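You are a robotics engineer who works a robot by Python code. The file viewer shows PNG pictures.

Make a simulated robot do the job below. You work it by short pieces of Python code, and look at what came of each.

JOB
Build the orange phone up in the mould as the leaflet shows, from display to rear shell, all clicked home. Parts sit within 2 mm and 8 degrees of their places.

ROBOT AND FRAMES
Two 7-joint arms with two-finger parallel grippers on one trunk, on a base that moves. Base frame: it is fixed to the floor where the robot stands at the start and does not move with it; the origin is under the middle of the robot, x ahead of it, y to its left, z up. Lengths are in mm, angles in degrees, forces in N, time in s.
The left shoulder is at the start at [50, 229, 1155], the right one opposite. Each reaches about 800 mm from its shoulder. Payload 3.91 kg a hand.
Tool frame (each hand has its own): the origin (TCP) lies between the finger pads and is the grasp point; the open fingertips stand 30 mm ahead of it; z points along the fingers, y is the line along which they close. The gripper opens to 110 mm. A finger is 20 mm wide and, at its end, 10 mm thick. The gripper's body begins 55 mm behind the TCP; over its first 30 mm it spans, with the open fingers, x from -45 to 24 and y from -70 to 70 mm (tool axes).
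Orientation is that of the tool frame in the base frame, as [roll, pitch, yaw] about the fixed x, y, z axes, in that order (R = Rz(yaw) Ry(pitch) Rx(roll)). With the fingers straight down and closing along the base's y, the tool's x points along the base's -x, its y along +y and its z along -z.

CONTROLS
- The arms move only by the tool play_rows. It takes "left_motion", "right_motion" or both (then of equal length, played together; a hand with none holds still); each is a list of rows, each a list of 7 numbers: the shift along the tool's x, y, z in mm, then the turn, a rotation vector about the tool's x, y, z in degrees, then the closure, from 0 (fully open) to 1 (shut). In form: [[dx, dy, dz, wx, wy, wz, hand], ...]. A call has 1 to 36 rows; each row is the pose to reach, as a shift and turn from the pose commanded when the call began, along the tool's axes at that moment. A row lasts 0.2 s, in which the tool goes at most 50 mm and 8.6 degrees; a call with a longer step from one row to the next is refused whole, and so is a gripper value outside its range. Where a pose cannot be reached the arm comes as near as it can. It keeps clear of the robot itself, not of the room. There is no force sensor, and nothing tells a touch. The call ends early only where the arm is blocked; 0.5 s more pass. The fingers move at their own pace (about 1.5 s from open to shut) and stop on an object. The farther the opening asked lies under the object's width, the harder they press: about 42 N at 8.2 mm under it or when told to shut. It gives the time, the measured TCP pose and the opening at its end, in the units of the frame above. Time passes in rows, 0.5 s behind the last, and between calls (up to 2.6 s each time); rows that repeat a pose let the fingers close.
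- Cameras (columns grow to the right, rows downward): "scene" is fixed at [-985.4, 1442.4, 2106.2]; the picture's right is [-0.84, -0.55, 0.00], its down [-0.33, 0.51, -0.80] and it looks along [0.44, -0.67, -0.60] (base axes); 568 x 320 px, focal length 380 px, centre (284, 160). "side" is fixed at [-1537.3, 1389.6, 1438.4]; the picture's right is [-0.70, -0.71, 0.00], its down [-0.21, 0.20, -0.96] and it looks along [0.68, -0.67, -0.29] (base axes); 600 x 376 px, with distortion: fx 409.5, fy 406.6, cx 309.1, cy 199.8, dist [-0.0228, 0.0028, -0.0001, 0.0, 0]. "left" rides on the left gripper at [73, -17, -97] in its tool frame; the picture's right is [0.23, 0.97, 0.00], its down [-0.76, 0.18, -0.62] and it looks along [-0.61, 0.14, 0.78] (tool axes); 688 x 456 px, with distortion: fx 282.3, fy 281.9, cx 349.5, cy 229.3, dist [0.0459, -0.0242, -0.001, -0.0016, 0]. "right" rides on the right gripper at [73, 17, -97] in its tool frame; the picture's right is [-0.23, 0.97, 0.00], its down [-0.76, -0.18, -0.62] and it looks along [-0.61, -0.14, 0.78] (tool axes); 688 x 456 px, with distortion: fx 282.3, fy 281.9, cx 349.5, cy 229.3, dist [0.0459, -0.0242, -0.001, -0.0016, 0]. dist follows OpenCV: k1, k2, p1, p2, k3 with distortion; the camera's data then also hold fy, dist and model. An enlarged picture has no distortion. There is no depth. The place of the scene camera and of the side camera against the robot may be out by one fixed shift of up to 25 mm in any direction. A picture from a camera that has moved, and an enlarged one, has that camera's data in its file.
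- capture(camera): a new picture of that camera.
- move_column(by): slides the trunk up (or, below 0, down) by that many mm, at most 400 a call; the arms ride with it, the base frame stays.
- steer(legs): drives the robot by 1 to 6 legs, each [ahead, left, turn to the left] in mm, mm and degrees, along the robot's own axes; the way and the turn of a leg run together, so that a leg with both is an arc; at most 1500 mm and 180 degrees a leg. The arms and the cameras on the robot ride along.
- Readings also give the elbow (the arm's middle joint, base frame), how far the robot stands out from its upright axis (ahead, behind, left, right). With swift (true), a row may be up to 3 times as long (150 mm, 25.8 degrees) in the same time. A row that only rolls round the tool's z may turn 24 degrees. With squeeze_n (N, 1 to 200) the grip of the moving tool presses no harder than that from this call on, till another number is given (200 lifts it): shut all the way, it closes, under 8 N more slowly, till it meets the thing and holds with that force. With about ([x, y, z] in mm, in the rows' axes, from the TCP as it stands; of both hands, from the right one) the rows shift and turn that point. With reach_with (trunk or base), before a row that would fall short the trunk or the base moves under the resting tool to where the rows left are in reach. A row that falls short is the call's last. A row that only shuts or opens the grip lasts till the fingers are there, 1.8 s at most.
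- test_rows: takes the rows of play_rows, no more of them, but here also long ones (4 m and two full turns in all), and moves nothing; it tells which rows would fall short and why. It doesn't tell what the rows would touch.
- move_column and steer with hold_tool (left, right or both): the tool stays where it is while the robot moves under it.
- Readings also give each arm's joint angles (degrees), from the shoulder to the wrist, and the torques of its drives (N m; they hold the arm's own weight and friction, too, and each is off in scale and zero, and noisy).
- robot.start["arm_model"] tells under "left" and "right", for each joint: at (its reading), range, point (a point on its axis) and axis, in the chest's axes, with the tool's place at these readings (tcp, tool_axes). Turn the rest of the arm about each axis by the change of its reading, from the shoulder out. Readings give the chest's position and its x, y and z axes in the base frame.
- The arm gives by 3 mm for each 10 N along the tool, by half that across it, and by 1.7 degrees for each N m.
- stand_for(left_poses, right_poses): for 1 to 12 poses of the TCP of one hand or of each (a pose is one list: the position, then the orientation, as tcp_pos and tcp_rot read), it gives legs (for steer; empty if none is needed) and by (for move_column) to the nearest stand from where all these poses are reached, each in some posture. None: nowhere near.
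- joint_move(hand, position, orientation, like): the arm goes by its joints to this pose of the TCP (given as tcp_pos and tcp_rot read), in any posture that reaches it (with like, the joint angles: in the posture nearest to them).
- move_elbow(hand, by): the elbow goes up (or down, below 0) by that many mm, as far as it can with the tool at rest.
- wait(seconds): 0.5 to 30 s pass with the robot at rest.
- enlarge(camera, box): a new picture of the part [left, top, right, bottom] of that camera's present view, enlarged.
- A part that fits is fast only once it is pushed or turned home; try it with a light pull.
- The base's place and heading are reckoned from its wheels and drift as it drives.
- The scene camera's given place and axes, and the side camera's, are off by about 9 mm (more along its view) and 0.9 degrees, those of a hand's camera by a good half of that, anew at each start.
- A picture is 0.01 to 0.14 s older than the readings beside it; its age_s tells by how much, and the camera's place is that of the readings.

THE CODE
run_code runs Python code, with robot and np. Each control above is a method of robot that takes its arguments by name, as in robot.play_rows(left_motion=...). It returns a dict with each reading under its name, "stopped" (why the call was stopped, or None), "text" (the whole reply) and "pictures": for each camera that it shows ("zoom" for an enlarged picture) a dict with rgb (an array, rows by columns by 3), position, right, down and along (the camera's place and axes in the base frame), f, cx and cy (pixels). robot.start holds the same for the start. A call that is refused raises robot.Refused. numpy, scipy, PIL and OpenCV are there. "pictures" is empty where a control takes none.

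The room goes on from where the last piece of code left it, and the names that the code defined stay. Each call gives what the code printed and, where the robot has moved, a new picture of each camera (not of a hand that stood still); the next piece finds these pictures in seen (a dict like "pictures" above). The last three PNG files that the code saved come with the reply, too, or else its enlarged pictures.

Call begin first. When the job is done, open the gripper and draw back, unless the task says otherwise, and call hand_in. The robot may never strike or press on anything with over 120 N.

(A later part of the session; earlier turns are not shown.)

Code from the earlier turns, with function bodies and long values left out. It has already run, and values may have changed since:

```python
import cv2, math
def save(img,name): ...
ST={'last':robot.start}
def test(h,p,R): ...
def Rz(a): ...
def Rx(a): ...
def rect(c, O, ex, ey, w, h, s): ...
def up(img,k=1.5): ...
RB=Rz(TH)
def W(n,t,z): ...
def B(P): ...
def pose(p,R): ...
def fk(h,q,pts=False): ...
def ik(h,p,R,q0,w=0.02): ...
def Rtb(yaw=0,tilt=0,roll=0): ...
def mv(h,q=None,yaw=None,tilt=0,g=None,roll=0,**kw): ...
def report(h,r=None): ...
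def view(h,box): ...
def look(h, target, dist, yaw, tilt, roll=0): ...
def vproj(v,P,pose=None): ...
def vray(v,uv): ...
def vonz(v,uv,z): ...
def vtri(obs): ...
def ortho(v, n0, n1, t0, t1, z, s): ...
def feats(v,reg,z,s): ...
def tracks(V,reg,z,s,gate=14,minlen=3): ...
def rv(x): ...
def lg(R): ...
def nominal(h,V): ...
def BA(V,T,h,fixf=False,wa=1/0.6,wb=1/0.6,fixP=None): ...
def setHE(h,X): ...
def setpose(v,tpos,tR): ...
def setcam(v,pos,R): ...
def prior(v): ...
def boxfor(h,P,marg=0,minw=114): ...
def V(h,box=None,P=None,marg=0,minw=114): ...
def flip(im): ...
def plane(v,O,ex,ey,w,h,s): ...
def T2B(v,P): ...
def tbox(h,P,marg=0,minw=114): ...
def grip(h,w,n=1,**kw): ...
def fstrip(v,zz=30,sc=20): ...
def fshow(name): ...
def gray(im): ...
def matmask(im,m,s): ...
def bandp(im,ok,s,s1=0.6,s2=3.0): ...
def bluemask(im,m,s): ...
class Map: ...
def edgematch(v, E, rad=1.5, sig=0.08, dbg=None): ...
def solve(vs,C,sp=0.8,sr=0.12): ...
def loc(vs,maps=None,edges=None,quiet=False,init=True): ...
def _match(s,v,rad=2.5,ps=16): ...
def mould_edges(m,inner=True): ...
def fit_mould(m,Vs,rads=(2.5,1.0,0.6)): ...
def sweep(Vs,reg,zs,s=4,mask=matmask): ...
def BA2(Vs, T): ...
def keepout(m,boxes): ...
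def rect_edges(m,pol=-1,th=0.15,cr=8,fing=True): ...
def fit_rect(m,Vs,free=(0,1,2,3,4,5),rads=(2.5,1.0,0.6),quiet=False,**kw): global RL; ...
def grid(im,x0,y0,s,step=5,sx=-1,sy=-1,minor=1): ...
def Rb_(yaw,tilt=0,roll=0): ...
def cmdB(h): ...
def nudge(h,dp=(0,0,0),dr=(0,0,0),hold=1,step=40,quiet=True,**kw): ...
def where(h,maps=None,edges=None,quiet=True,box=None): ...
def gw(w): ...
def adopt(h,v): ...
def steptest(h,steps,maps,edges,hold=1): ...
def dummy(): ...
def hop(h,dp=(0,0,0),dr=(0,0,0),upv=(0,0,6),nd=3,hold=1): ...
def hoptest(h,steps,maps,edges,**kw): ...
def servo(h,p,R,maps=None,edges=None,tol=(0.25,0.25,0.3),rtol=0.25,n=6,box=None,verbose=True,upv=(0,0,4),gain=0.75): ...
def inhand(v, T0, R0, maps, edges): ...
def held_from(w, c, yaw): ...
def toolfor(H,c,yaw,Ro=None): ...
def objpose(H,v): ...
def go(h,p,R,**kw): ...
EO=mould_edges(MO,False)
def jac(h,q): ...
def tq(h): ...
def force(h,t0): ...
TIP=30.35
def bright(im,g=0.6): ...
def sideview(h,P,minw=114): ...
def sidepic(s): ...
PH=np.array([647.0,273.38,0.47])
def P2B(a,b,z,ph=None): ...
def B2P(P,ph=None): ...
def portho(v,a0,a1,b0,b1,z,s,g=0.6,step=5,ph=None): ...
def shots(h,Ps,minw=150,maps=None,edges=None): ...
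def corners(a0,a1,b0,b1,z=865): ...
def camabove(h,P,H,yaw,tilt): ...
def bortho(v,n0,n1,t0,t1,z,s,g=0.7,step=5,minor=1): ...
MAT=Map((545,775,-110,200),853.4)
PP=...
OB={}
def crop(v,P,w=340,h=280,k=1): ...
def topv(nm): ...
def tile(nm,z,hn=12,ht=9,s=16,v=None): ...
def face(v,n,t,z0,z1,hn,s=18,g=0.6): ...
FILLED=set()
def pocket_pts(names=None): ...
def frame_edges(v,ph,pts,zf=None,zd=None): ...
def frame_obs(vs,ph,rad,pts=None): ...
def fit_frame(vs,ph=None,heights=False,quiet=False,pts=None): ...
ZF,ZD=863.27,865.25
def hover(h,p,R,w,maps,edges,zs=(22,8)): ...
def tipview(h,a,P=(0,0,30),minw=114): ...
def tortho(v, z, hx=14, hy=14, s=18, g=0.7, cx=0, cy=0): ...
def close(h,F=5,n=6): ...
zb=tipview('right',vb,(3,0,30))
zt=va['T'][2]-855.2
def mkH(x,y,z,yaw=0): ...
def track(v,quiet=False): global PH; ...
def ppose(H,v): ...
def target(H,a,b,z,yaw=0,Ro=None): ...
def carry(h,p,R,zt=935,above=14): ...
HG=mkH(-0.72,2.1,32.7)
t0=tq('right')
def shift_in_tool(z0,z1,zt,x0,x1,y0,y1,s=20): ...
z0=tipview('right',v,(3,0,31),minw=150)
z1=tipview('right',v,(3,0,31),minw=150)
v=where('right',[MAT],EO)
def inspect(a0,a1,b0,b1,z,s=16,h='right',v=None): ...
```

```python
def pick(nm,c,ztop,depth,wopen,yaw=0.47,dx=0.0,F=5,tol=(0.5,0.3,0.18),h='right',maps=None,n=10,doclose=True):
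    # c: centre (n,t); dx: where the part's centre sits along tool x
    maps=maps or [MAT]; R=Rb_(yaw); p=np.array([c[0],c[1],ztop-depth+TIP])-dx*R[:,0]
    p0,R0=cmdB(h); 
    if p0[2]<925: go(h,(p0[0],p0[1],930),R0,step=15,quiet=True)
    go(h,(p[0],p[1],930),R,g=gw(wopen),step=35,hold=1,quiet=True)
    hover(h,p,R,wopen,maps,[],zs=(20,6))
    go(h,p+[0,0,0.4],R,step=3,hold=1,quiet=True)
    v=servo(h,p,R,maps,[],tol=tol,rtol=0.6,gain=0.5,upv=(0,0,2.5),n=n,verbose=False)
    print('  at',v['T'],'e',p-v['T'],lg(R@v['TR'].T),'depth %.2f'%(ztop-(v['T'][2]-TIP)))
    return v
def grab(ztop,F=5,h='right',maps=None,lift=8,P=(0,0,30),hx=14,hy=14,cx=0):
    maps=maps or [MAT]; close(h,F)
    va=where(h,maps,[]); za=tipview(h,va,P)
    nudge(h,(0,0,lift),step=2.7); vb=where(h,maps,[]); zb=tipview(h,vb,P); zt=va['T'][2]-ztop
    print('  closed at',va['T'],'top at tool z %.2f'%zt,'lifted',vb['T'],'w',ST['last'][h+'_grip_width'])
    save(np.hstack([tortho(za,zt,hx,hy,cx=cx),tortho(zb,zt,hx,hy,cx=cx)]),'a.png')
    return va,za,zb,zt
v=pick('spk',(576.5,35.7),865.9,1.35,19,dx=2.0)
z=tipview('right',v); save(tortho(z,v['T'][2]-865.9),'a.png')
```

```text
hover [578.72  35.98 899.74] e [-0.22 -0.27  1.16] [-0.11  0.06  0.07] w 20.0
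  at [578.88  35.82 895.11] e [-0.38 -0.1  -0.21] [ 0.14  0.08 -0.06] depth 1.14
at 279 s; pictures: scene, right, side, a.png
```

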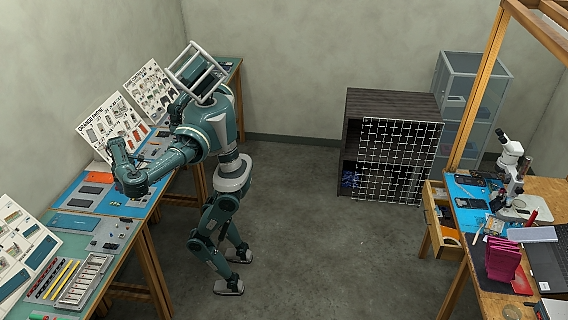

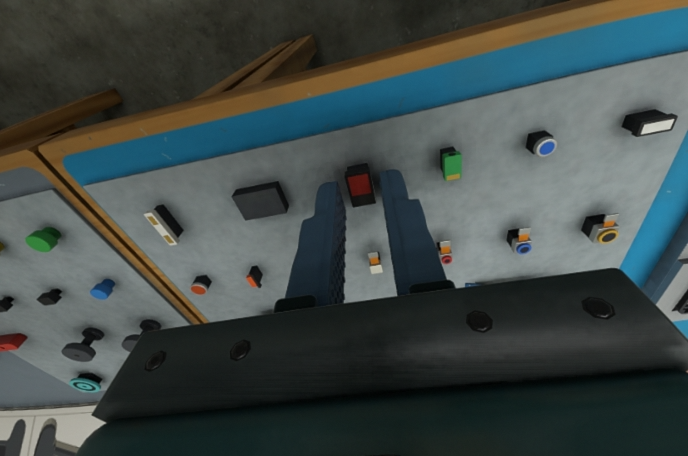

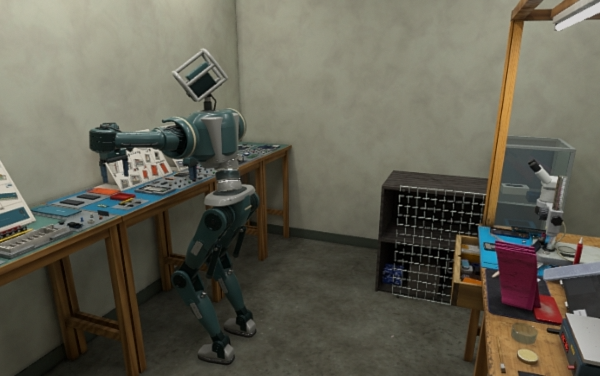

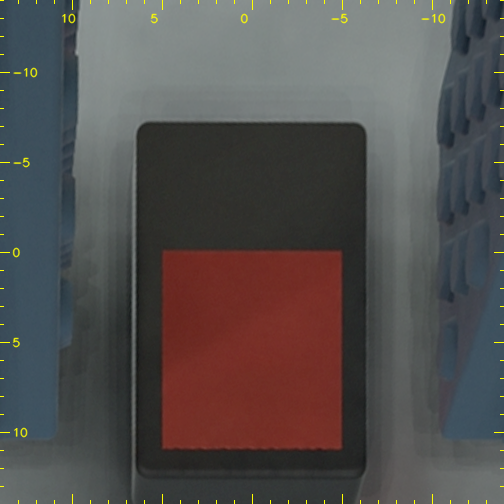

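```python
va,za,zb,zt=grab(865.9,4)
```

```text
closed w 12.5
  closed at [578.83  35.86 895.09] top at tool z 29.19 lifted [578.87  35.73 903.21] w 12.5
at 282 s; pictures: scene, right, side, a.png
```

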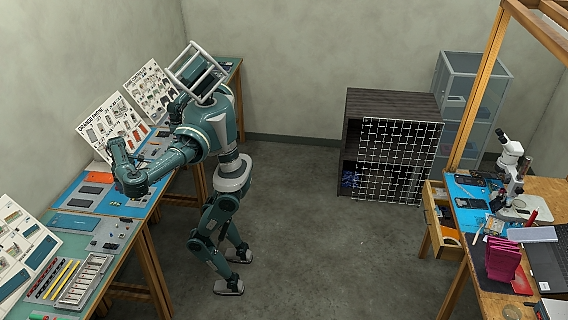

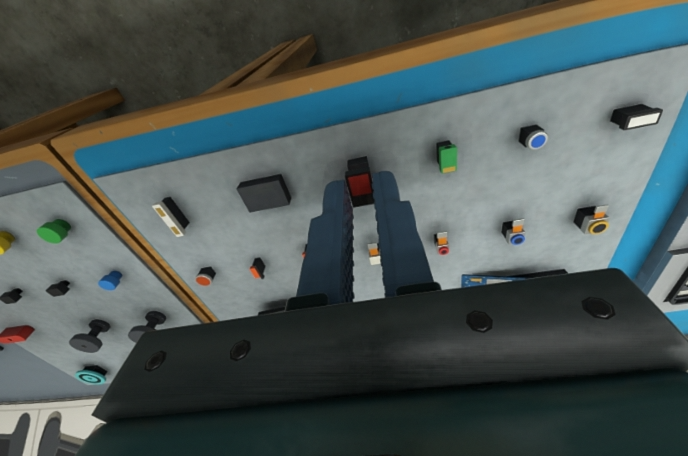

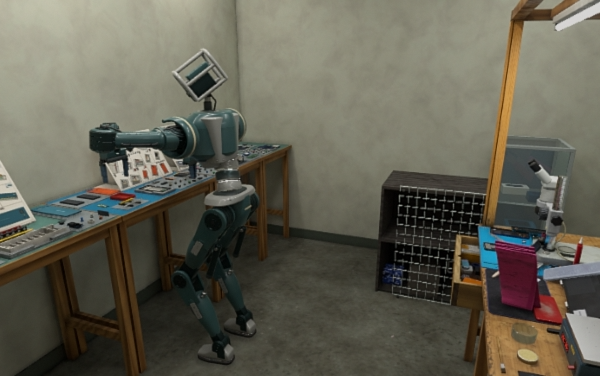

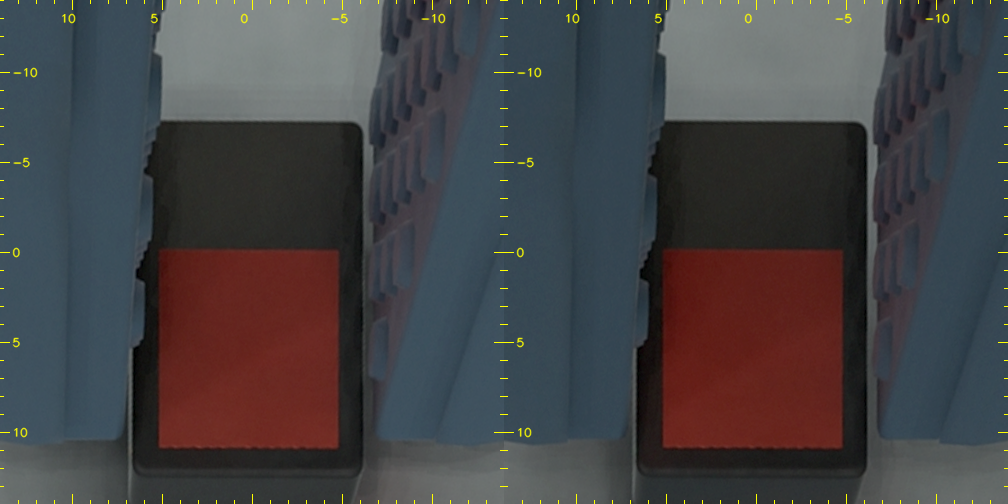

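```python
def align(H,a,b,z,yaw=0,Ro=None,tol=(0.2,0.2,0.5),rtol=0.5,n=12,h='right',first=True,above=10,gain=0.45,upv=(0,0,2.5)):
    p,R=target(H,a,b,z,yaw,Ro)
    if first:
        carry(h,p,R,above=above)
        v=where(h,[MAT],EO); track(v); adopt(h,v); p,R=target(H,a,b,z,yaw,Ro)
        go(h,p+[0,0,0.8],R,step=4,hold=1,quiet=True)
    Rw=Rz(PH[2])@(Rz(yaw) if Ro is None else Ro); c=P2B(a,b,z)
    for i in range(n+1):
        v=where(h,[MAT],EO); e=c-(v['T']+v['TR']@H[0]); er=lg(R@v['TR'].T)
        ok=(abs(e)<tol).all() and abs(er).max()<rtol
        if ok or i==n: break
        k=1.0 if abs(e).max()>1.2 else gain
        dr=er*k*(abs(er)>0.2); r=hop(h,e*k-np.cross(np.radians(dr),v['TR']@H[0]),dr,upv=upv,nd=2)
        if r['stopped']: break
    print('  aligned' if ok else '  NOT aligned',i,ppose(H,v))
    return v,ok
def lower(H,dz,t0,h='right',dab=(0,0),step=1.1):
    nudge(h,(dab[0],dab[1],-dz),step=step); v=where(h,[MAT],EO); print('  lowered',*ppose(H,v),'F',force(h,t0)); return v
def pshow(v,a0,a1,b0,b1,zs,s=15,h='right',zt=None,P=(0,0,31),minw=130):
    z=tipview(h,v,P,minw=minw); ims=[portho(z,a0,a1,b0,b1,q,s) for q in zs]
    if zt is not None: ims.append(tortho(z,zt,hx=(a1-a0)/2,s=s))
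    save(np.hstack(ims),'a.png'); return z
HS=mkH(2.33,0.2,33.55)
v,ok=align(HS,-62.2,25.6,866.5,Ro=Rx(5),tol=(0.2,0.25,0.5))
t0=tq('right')
z=pshow(v,-78,-48,10,40,[ZD],zt=zt)
```

```text
frame [647.02 273.48   0.5 ] n 65 med 0.036
  aligned 10 (array([-62.39,  25.63, 866.01]), array([ 5.08, -0.  , -0.18]))
at 298 s; pictures: scene, right, side, a.png
```

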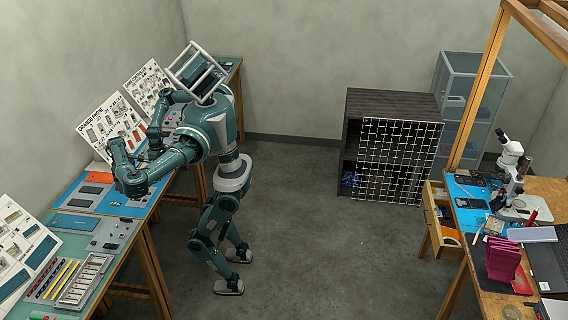

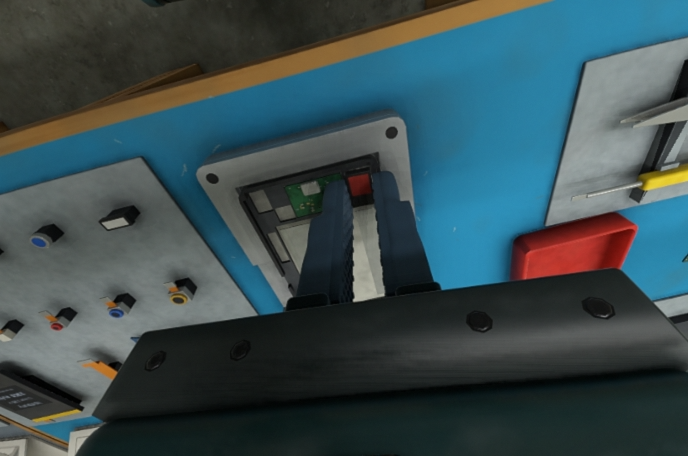

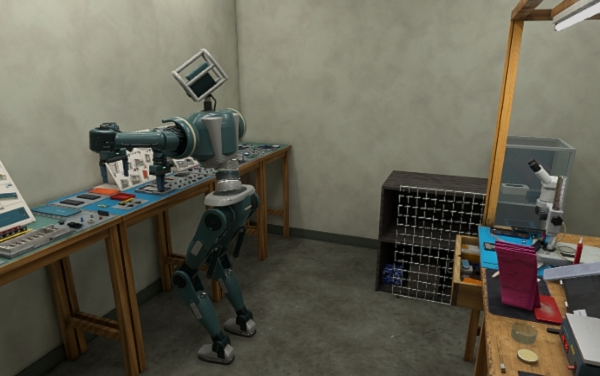

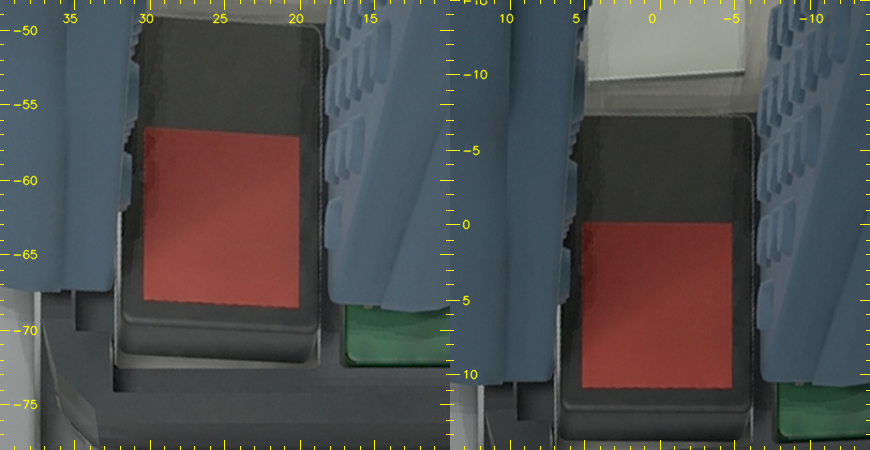

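```python
v=lower(HS,1.5,t0,dab=(0.1,0)); v=lower(HS,1.0,t0)
z=pshow(v,-78,-48,10,40,[ZD],zt=zt)
```

```text
lowered [-62.64  25.67 864.97] [ 5.09 -0.11 -0.09] F [ 0.11  0.41 -0.13]
  lowered [-62.58  25.72 864.02] [ 5.08 -0.08 -0.13] F [ 0.22  0.69 -0.56]
at 299 s; pictures: scene, side, a.png
```

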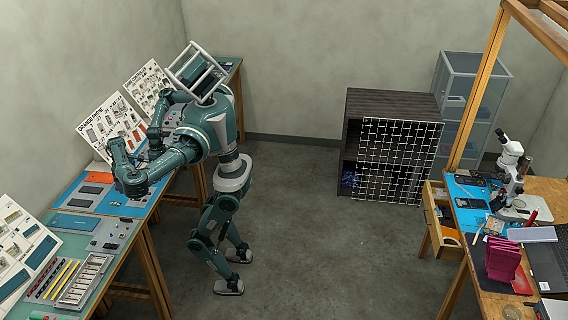

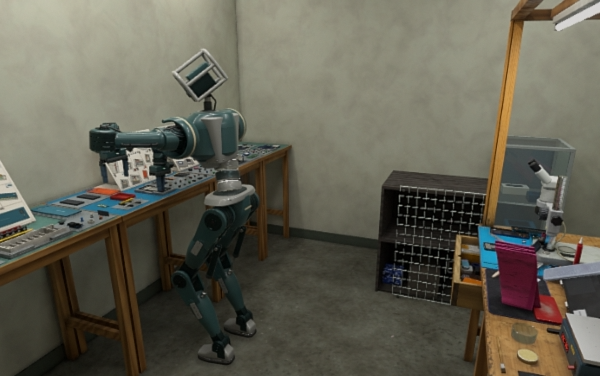

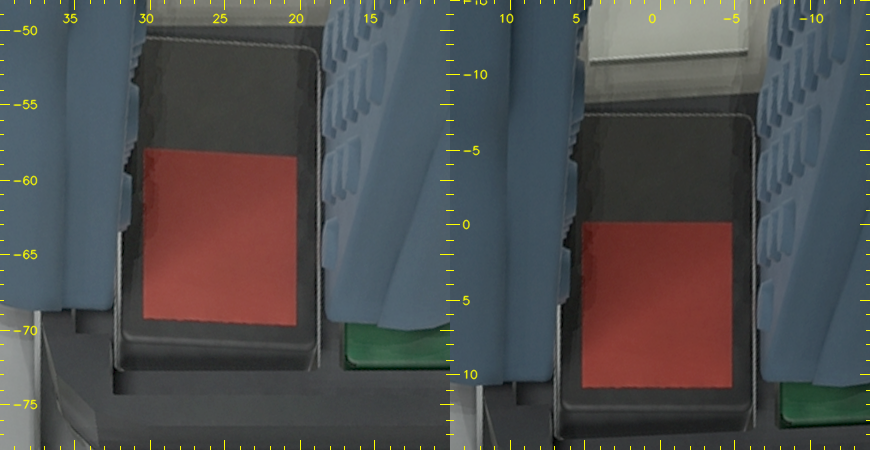

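```python
def release(w,h='right',upz=16):
    grip(h,w,1); nudge(h,(0,0,upz),step=4)
release(17)
v=where('right',[MAT],EO); adopt('right',v)
go('right',P2B(-60.5,22.5,915),Rb_(PH[2]),g=gw(40),hold=2,quiet=True)
FILLED.add('spk'); v=where('right',[MAT],EO); track(v); adopt('right',v)
i0=inspect(-78,-46,10,40,867.6,v=v); save(i0,'a.png')
```

```text
frame [646.95 273.85   0.23] n 88 med 0.039
at 302 s; pictures: scene, right, side, a.png
```

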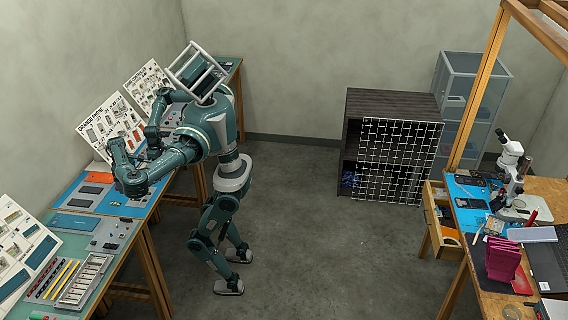

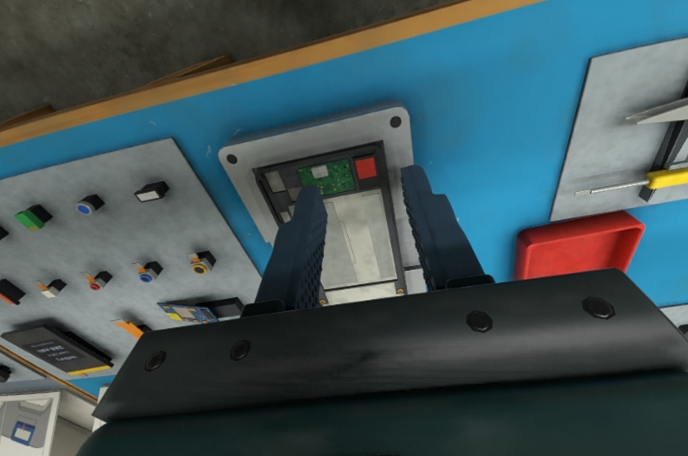

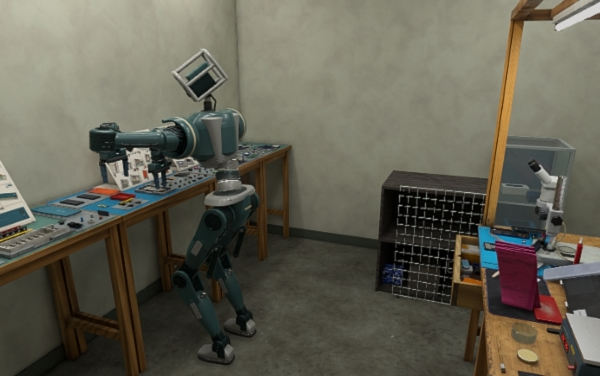

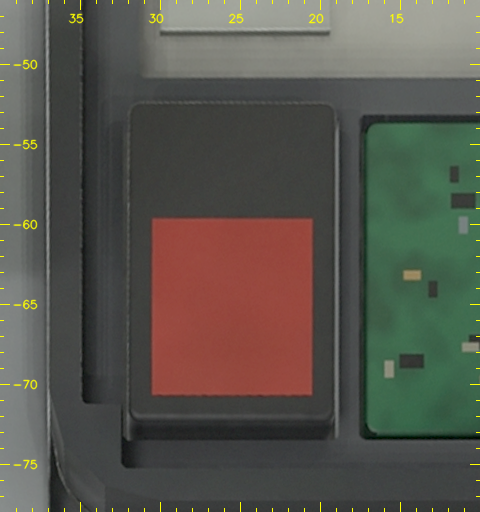

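```python
def press(a,b,ztop,yaw=0,over=(1.0,3.0,4.8),h='right',w=0,R=None,tipoff=(0,0,0),tol=(0.45,0.45,0.7),after=915,wafter=40):
    # tipoff: tool-frame offset of the pressing point from the tip centre
    R=Rb_(PH[2]+yaw) if R is None else R; H=(np.array([0,0,TIP])+tipoff,R.T@Rz(PH[2]))
    p,_=target(H,a,b,ztop+2.0)
    p0,R0=cmdB(h)
    if p0[2]<p[2]+8: go(h,(p0[0],p0[1],p[2]+12),R0,step=8,quiet=True)
    go(h,p+[0,0,10],R,g=gw(w),hold=5,quiet=True,squeeze_n=10)
    v=where(h,[MAT],EO); adopt(h,v); go(h,p+[0,0,0.5],R,step=4,hold=1,quiet=True)
    v,ok=align(H,a,b,ztop+2.0,tol=tol,rtol=0.8,first=False,h=h,n=6); t0=tq(h); z=ppose(H,v)[0][2]
    for o in over:
        nudge(h,(0,0,(ztop-o)-z),step=1.2); z=ztop-o; v=where(h,[MAT],EO); print('  press %.1f'%o,ppose(H,v)[0],'F',force(h,t0))
    nudge(h,(0,0,over[-1]+2),step=2.5); nudge(h,(0,0,after-(ztop+2+TIP)),step=8)
    if wafter: grip(h,wafter,2)
    v=where(h,[MAT],EO); track(v); adopt(h,v); return v
v=press(-60.5,22.5,867.6)
i1=inspect(-78,-46,10,40,867.6,v=v); save(np.hstack([i0,i1]),'a.png')
```

```text
aligned 0 (array([-60.38,  22.23, 869.49]), array([-0.05, -0.42,  0.02]))
  press 1.0 [-60.57  22.34 867.22] F [-0.17 -0.09  1.52]
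  press 3.0 [-60.43  22.33 867.3 ] F [-0.   -0.3   4.28]
  press 4.8 [-60.47  22.36 867.26] F [-0.33 -1.41  9.76]
  frame [646.93 273.94   0.26] n 93 med 0.037
at 311 s; pictures: scene, side, a.png
```

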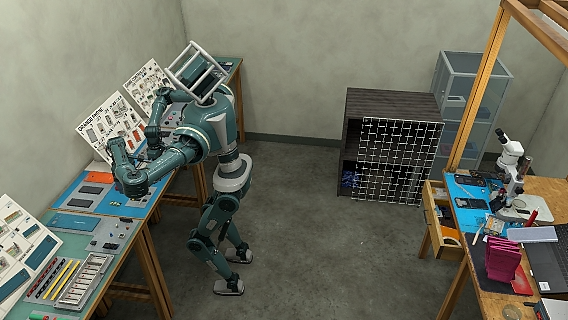

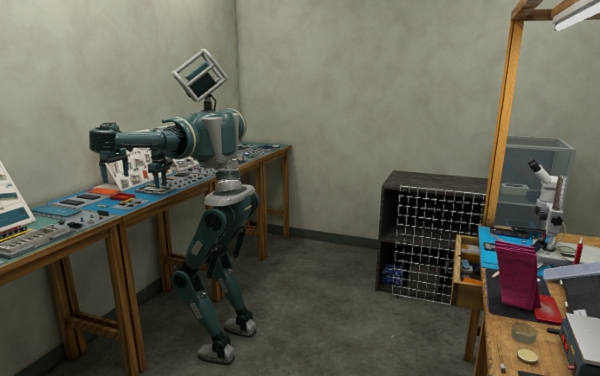

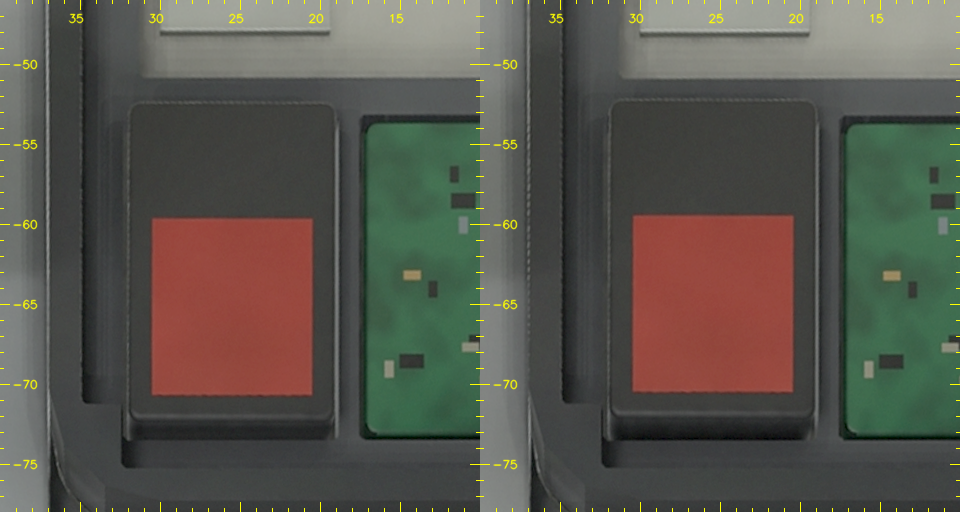

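```python
def topdown(a,b,a0,a1,b0,b1,z,s=16,h='right'):
    q=camabove(h,P2B(a,b,865),160,13 if h=='right' else -13,-12)
    p0,R0=cmdB(h)
    if p0[2]<q[2]: go(h,(p0[0],p0[1],q[2]),R0,step=15,quiet=True)
    mv(h,q,13 if h=='right' else -13,-12,g=gw(60),hold=2,quiet=True)
    v=where(h,[MAT],EO); track(v); adopt(h,v)
    return inspect(a0,a1,b0,b1,z,s,h,v)
save(topdown(-62,18,-78,-48,-16,38,867.6,20),'a.png')
```

```text
frame [646.86 273.9    0.34] n 170 med 0.069
at 312 s; pictures: scene, right, side, a.png
```

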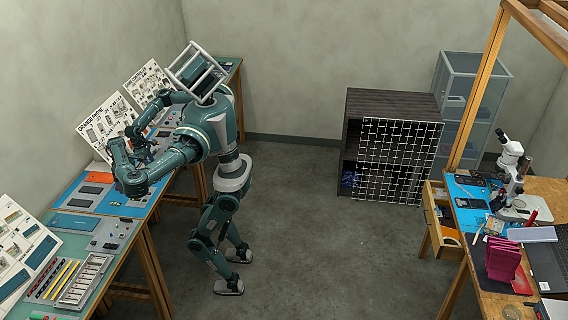

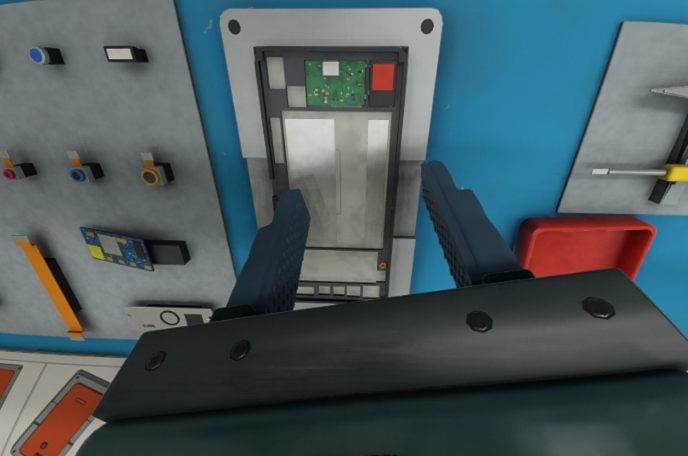

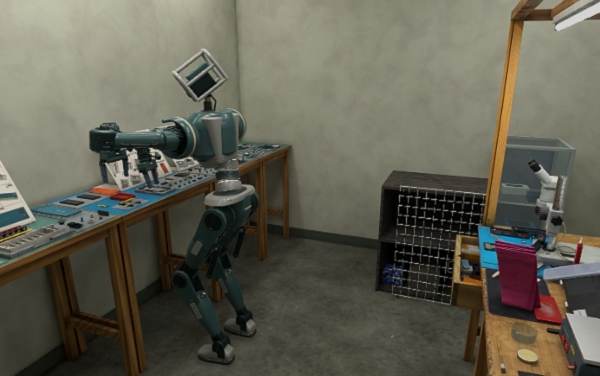

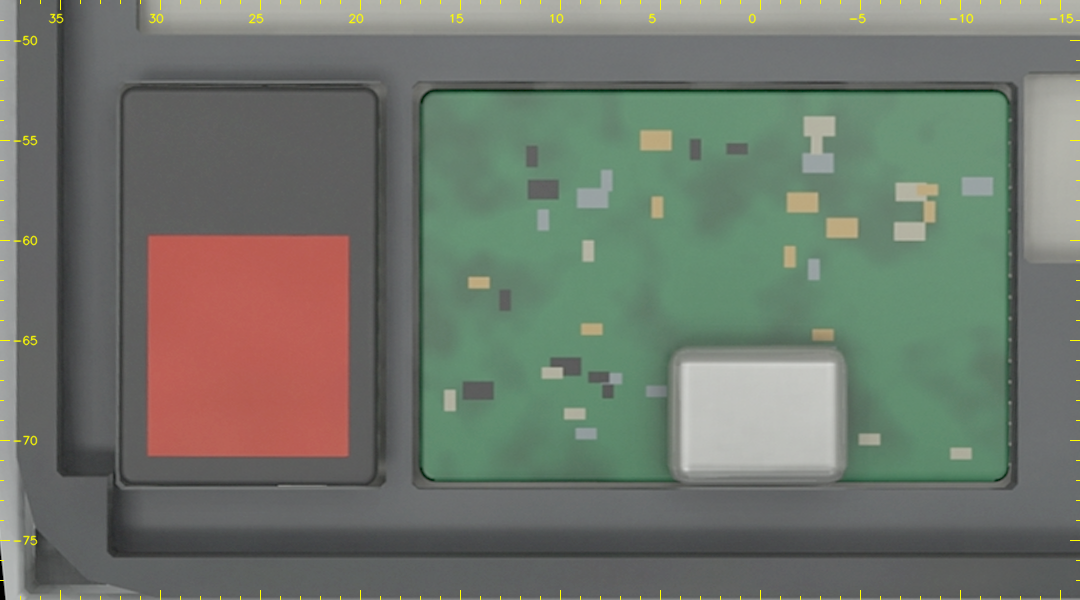

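```python
mv('right',(630,200,960),0,0,g=0,quiet=True)
q=camabove('right',(605,-55,863),170,13,-17); mv('right',(q[0],q[1],965),13,-10,quiet=True); mv('right',q,13,-17,hold=1,quiet=True)
a=where('right',[MAT],[],quiet=False); MAT.add(a); TP={}
for nm in ('ant','fp','pwr','vol'):
    v=V('right',P=[(*PP[nm],863)]); setpose(v,a['T'],a['TR']); TP[nm]=v
print(a['pos'])
mv('right',(620,-10,965),-30,0,quiet=True)
q=(610,0,935); R=Rb_(-90,25); go('right',q,R,hold=1,quiet=True)
a=where('right',[MAT],[],quiet=False); print(a['pos'])
for nm in ('ant','fp','pwr','vol'):
    v=V('right',P=[(*PP[nm],862)]); setpose(v,a['T'],a['TR']); OB[nm]=v
save(np.hstack([tile(nm,864.3,14,7,18,TP[nm]) for nm in ('ant','vol','pwr','fp')]),'a.png')
save(np.vstack([np.hstack([crop(OB[nm],(*PP[nm],861),w=500,h=260,k=1.7) for nm in r_]) for r_ in (('ant','fp'),('pwr','vol'))]),'b.png')
```

```text
loc T [650.63 -55.28 918.06] d [-1.07  0.56  0.32  0.03  0.08 -0.01] sd [0.07 0.07 0.07] n 104 0 med 0.059
[ 603.46  -52.81 1032.6 ]
  loc T [608.81   0.58 934.65] d [-0.67  0.52 -0.25  0.14  0.11 -0.05] sd [0.06 0.05 0.07] n 106 0 med 0.077
[620.32 111.32 989.01]
at 320 s; pictures: scene, right, side, a.png, b.png
```

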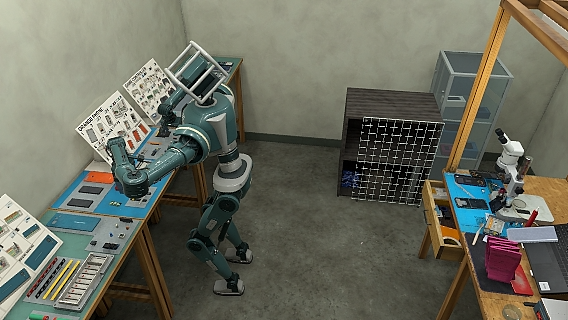

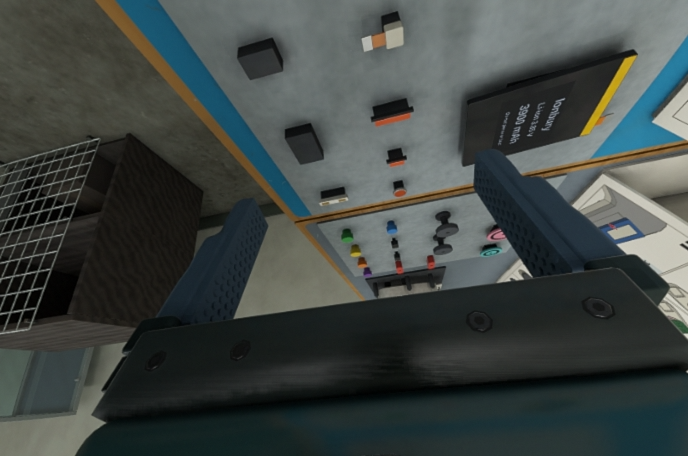

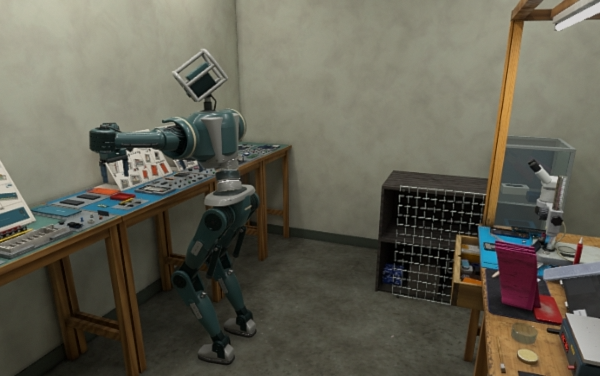

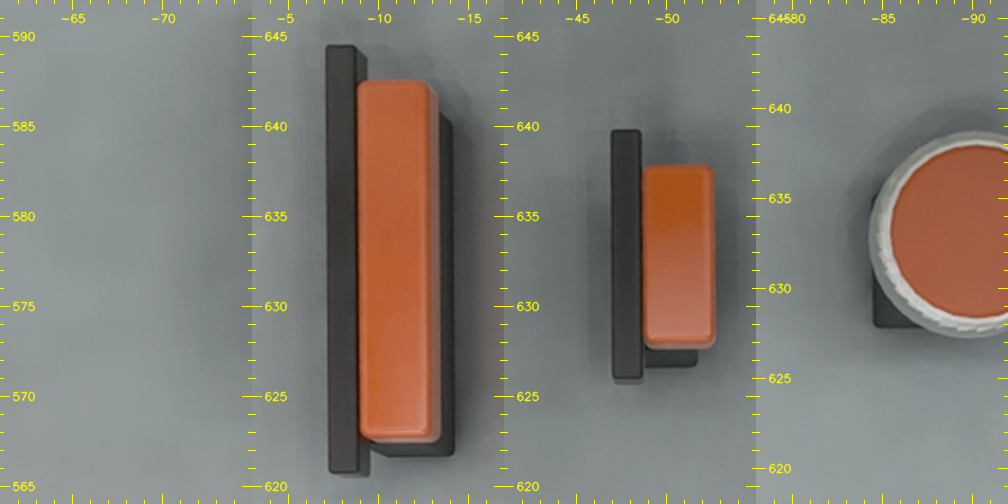

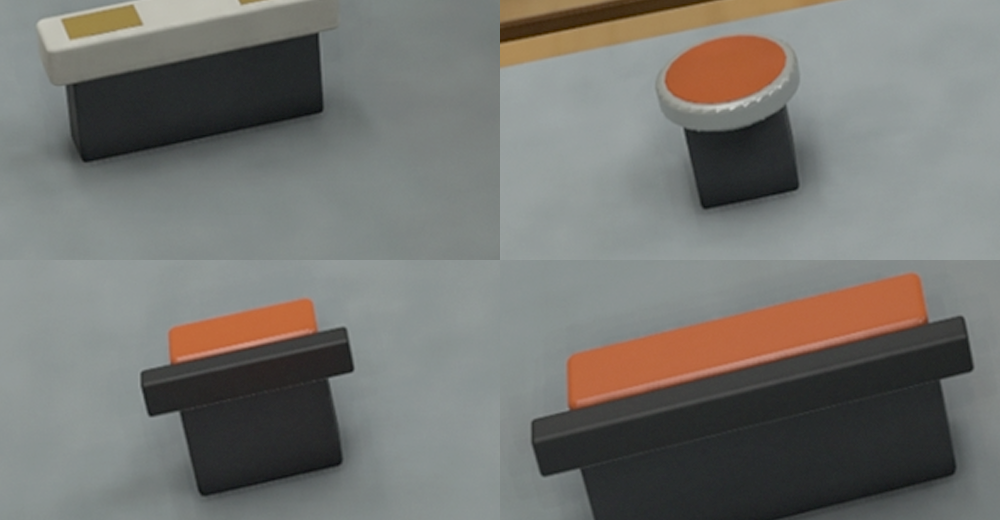

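```python
PP['ant']=(579,-80); PP['fp']=(633,-90)
a=np.hstack([tile('ant',864.5,15,7,18,TP['ant']),tile('fp',863.6,15,8,18,TP['fp'])])
save(a,'a.png')
save(np.hstack([face(OB['vol'],633,-7.1,857,869,14,s=20),face(OB['pwr'],633,-46.9,857,869,9,s=20),face(OB['fp'],633,-84.3,857,869,8,s=20)]),'b.png')
```

```text
at 320 s; pictures: a.png, b.png
```

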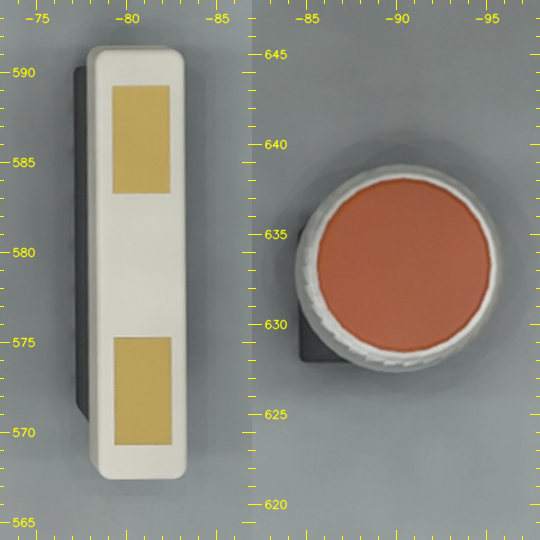

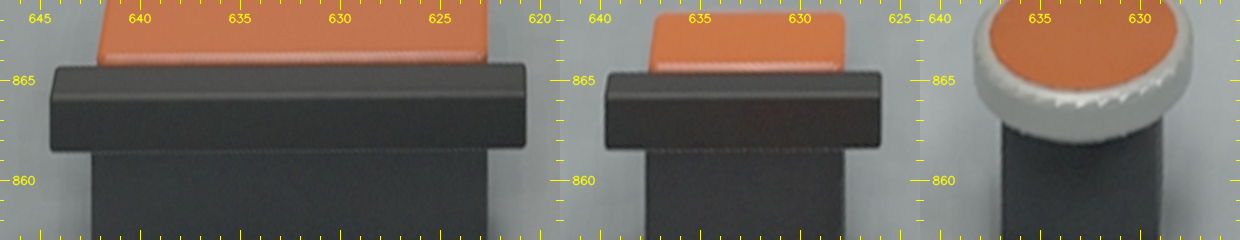

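```python
save(np.hstack([face(OB['ant'],579,-78.3,857,869,14,s=20),bortho(OB['ant'],566,592,-88,-72,864.5,20)[::-1].transpose(1,0,2)[40:280]]),'b.png')
def blob(v,c,z,fn,hn=8,ht=8,s=20):
    im,m=ortho(v,c[0]-hn,c[0]+hn,c[1]-ht,c[1]+ht,z,s); f=im.astype('f4'); k=fn(f[...,0],f[...,1],f[...,2])&m
    k=cv2.morphologyEx(k.astype('u1'),cv2.MORPH_OPEN,np.ones((3,3),'u1')); nl,lab,st,ce=cv2.connectedComponentsWithStats(k)
    if nl<2: return None
    i=1+np.argmax(st[1:,4]); return np.array([c[0]+hn-(ce[i,1]+.5)/s,c[1]+ht-(ce[i,0]+.5)/s,z]),st[i,4]/s/s
def blobtri(vs,c,z,fn,**kw):
    for it in range(2):
        o=[(v,vproj(v,blob(v,c,z,fn,**kw)[0])) for v in vs]; P,e=vtri(o); z=P[2]; c=P[:2]
    return P,e
gold_=lambda r,g,b:(r>1.5*b)&(g>1.3*b)&(r>60)
org_=lambda r,g,b:(r>1.6*g)&(r>70)
blu_=lambda r,g,b:(b>1.8*r)&(b>70)
print('ant',blobtri([TP['ant'],OB['ant']],(586.3,-80.8),864.5,gold_,hn=5),blobtri([TP['ant'],OB['ant']],(572.3,-80.8),864.5,gold_,hn=5))
print('fp',blobtri([TP['fp'],OB['fp']],(633.3,-90.3),863.6,org_))
print('jack',blobtri([topv('jack'),OB['jack']],(578.8,81.3),866,lambda r,g,b:(r>g)&(r>1.5*b),hn=4))
print('mot',blobtri([topv('mot'),OB['mot']],(573.8,123.4),864.5,blu_))
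print('spk',blobtri([topv('spk'),OB['spk']],(573.4,35.7),865.9,org_))
```

```text
ant (array([586.29, -80.76, 864.98]), array([0., 0.])) (array([572.34, -80.86, 864.97]), array([0.02, 0.02]))
fp (array([633.24, -90.42, 863.65]), array([0.01, 0.01]))
jack (array([578.79,  81.58, 866.03]), array([0.01, 0.01]))
mot (array([573.71, 123.41, 864.64]), array([0.02, 0.02]))
spk (array([573.41,  35.71, 866.01]), array([0.05, 0.05]))
at 320 s; pictures: b.png
```

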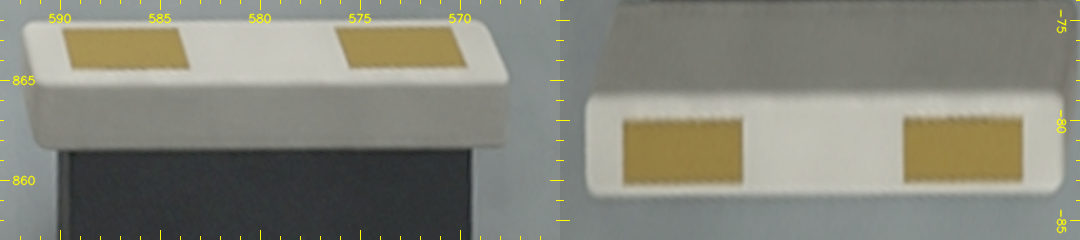

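```python
mv('right',(600,-40,950),-90,0,quiet=True)
v=pick('ant',(579.3,-80.8),864.9,1.35,30,yaw=-89.6,dx=-7.5,tol=(0.3,0.3,0.2))
z=tipview('right',v); save(tortho(z,v['T'][2]-864.97,hy=18),'a.png')
```

```text
hover [578.93 -72.96 899.9 ] e [ 0.31 -0.34  0.  ] [-0.01 -0.05  0.09] w 30.2
  at [579.09 -73.24 893.71] e [ 0.16 -0.06  0.19] [-0.04  0.07  0.06] depth 1.54
at 333 s; pictures: scene, right, side, a.png
```

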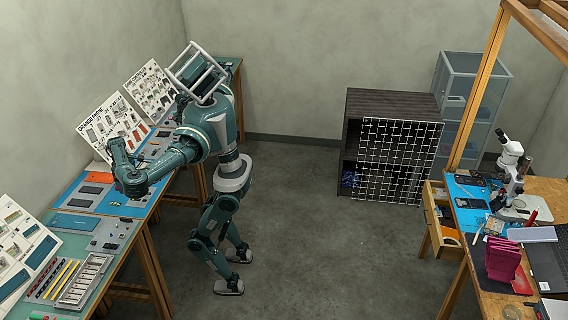

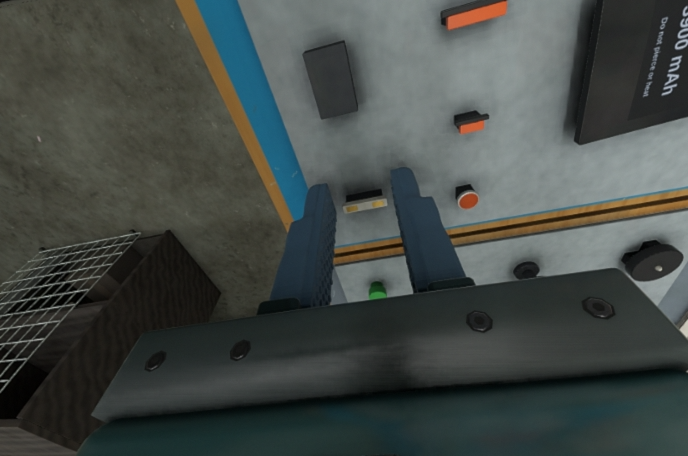

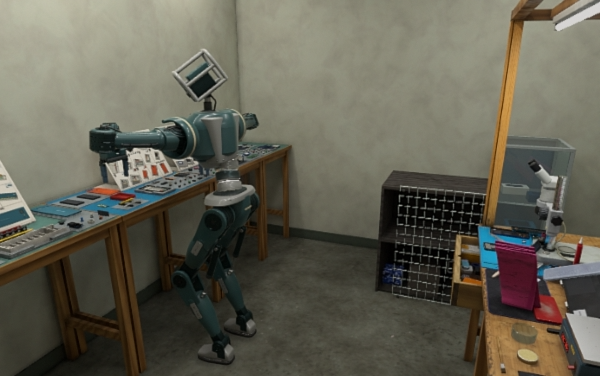

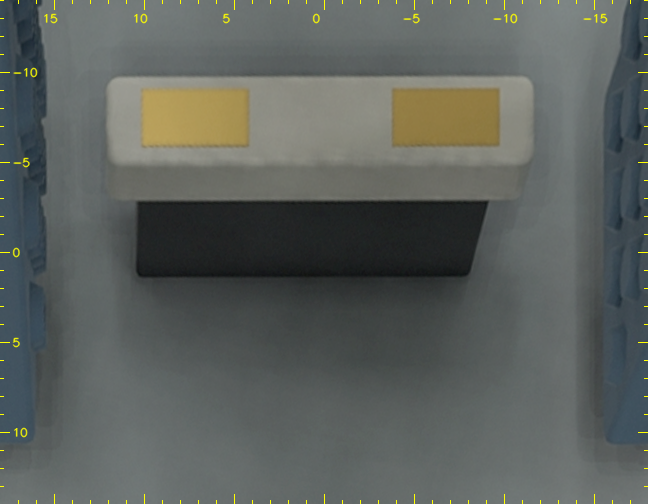

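```python
va,za,zb,zt=grab(864.97,4,hy=15)
```

```text
closed w 23.8
  closed at [579.09 -73.07 893.94] top at tool z 28.97 lifted [578.8  -72.94 902.11] w 23.8
at 336 s; pictures: scene, right, side, a.png
```

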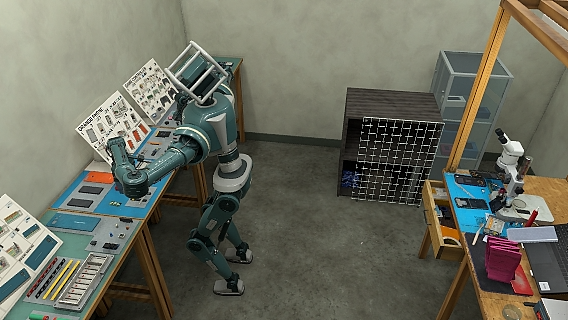

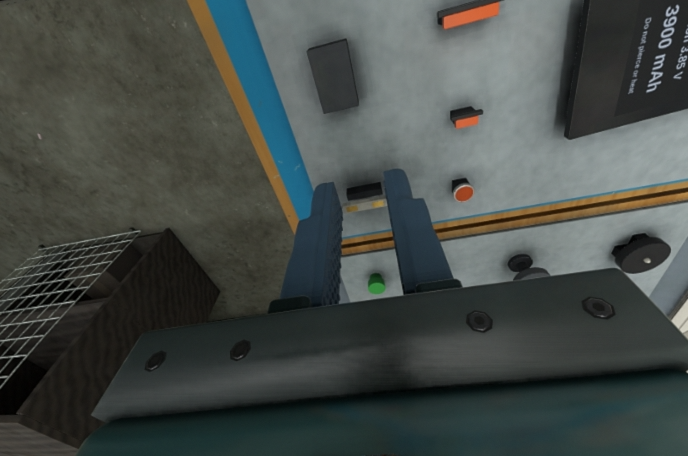

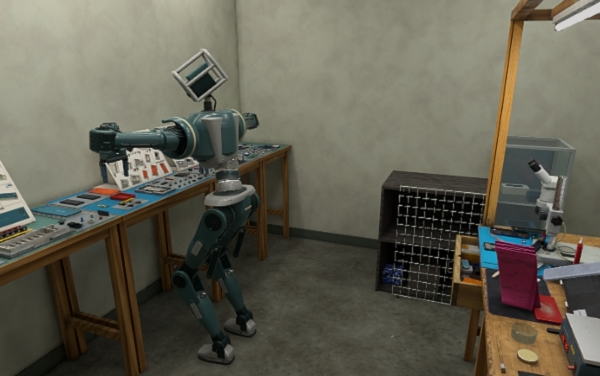

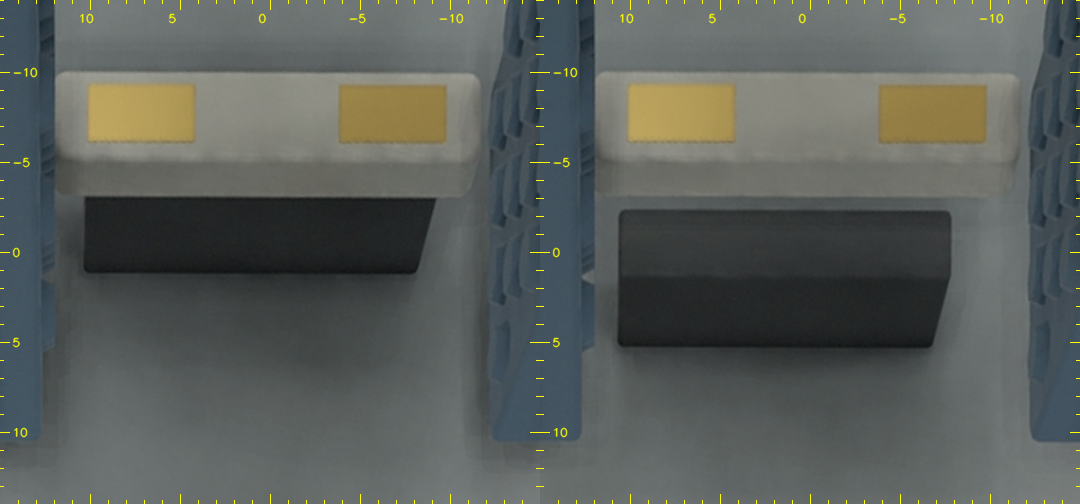

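```python
HA=mkH(-7.7,0.15,32.5,90)
print(test('right',W(*target(HA,-33.7,-31.1,880)[0]),RB@target(HA,-33.7,-31.1,880)[1]))
v,ok=align(HA,-33.7,-31.1,866.1,tol=(0.2,0.2,0.55),rtol=0.6)
t0=tq('right')
z=pshow(v,-52,-16,-40,-14,[ZD],zt=zt,P=(-3,0,31))
```

```text
every row is in reach
  frame [646.73 274.02   0.3 ] n 147 med 0.045
  NOT aligned 12 (array([-33.83, -30.78, 865.93]), array([-0.05, -0.02, -0.11]))
at 355 s; pictures: scene, right, side, a.png
```

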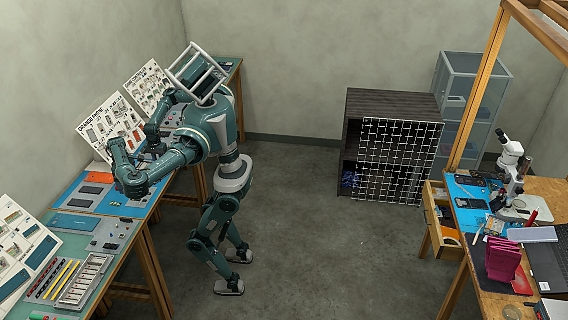

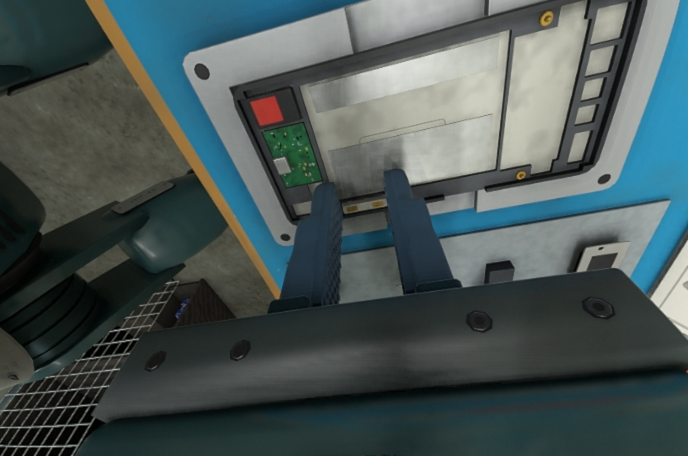

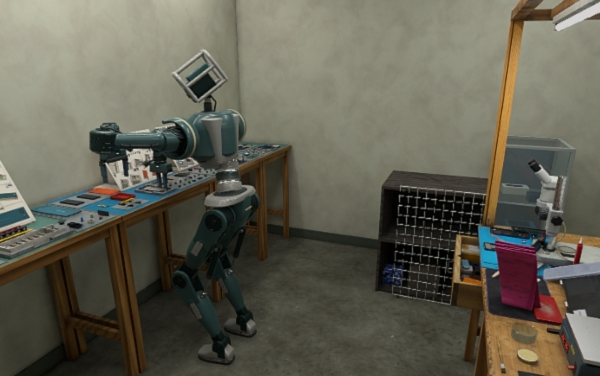

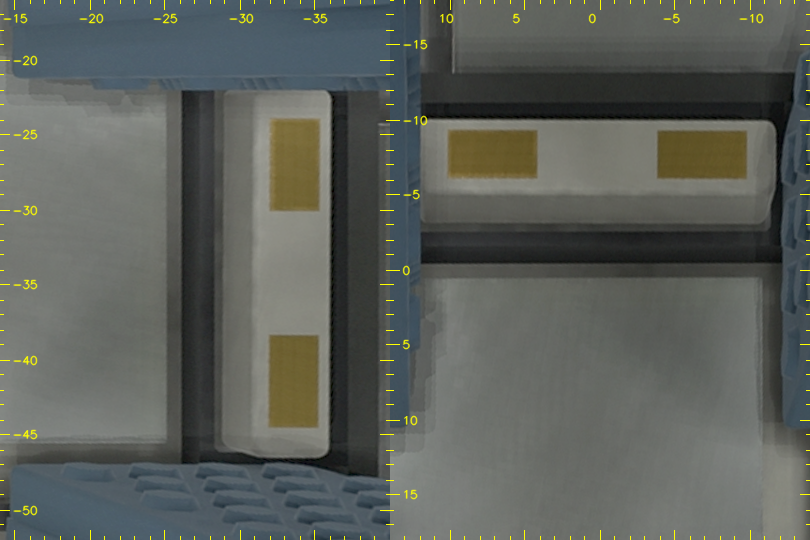

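```python
v=lower(HA,0.3,t0,dab=(0.1,-0.35)); e=ppose(HA,v)[0]-[-33.7,-31.1,0]
for i in range(5):
    if abs(e[:2]).max()<0.28: break
    v=lower(HA,0.0,t0,dab=-0.7*e[:2]); e=ppose(HA,v)[0]-[-33.7,-31.1,0]
if abs(e[:2]).max()<0.28:
    v=lower(HA,1.4,t0)
z=pshow(v,-52,-16,-40,-14,[ZD],zt=zt,P=(-3,0,31))
```

```text
lowered [-33.76 -31.6  865.89] [-0.02 -0.01 -0.1 ] F [ 0.05  0.26 -0.78]
  lowered [-33.79 -31.08 865.93] [-0.01 -0.01 -0.1 ] F [ 0.21  0.41 -0.81]
  lowered [-33.76 -31.07 864.61] [-0.03 -0.01 -0.09] F [0.03 0.12 0.4 ]
at 357 s; pictures: scene, side, a.png
```

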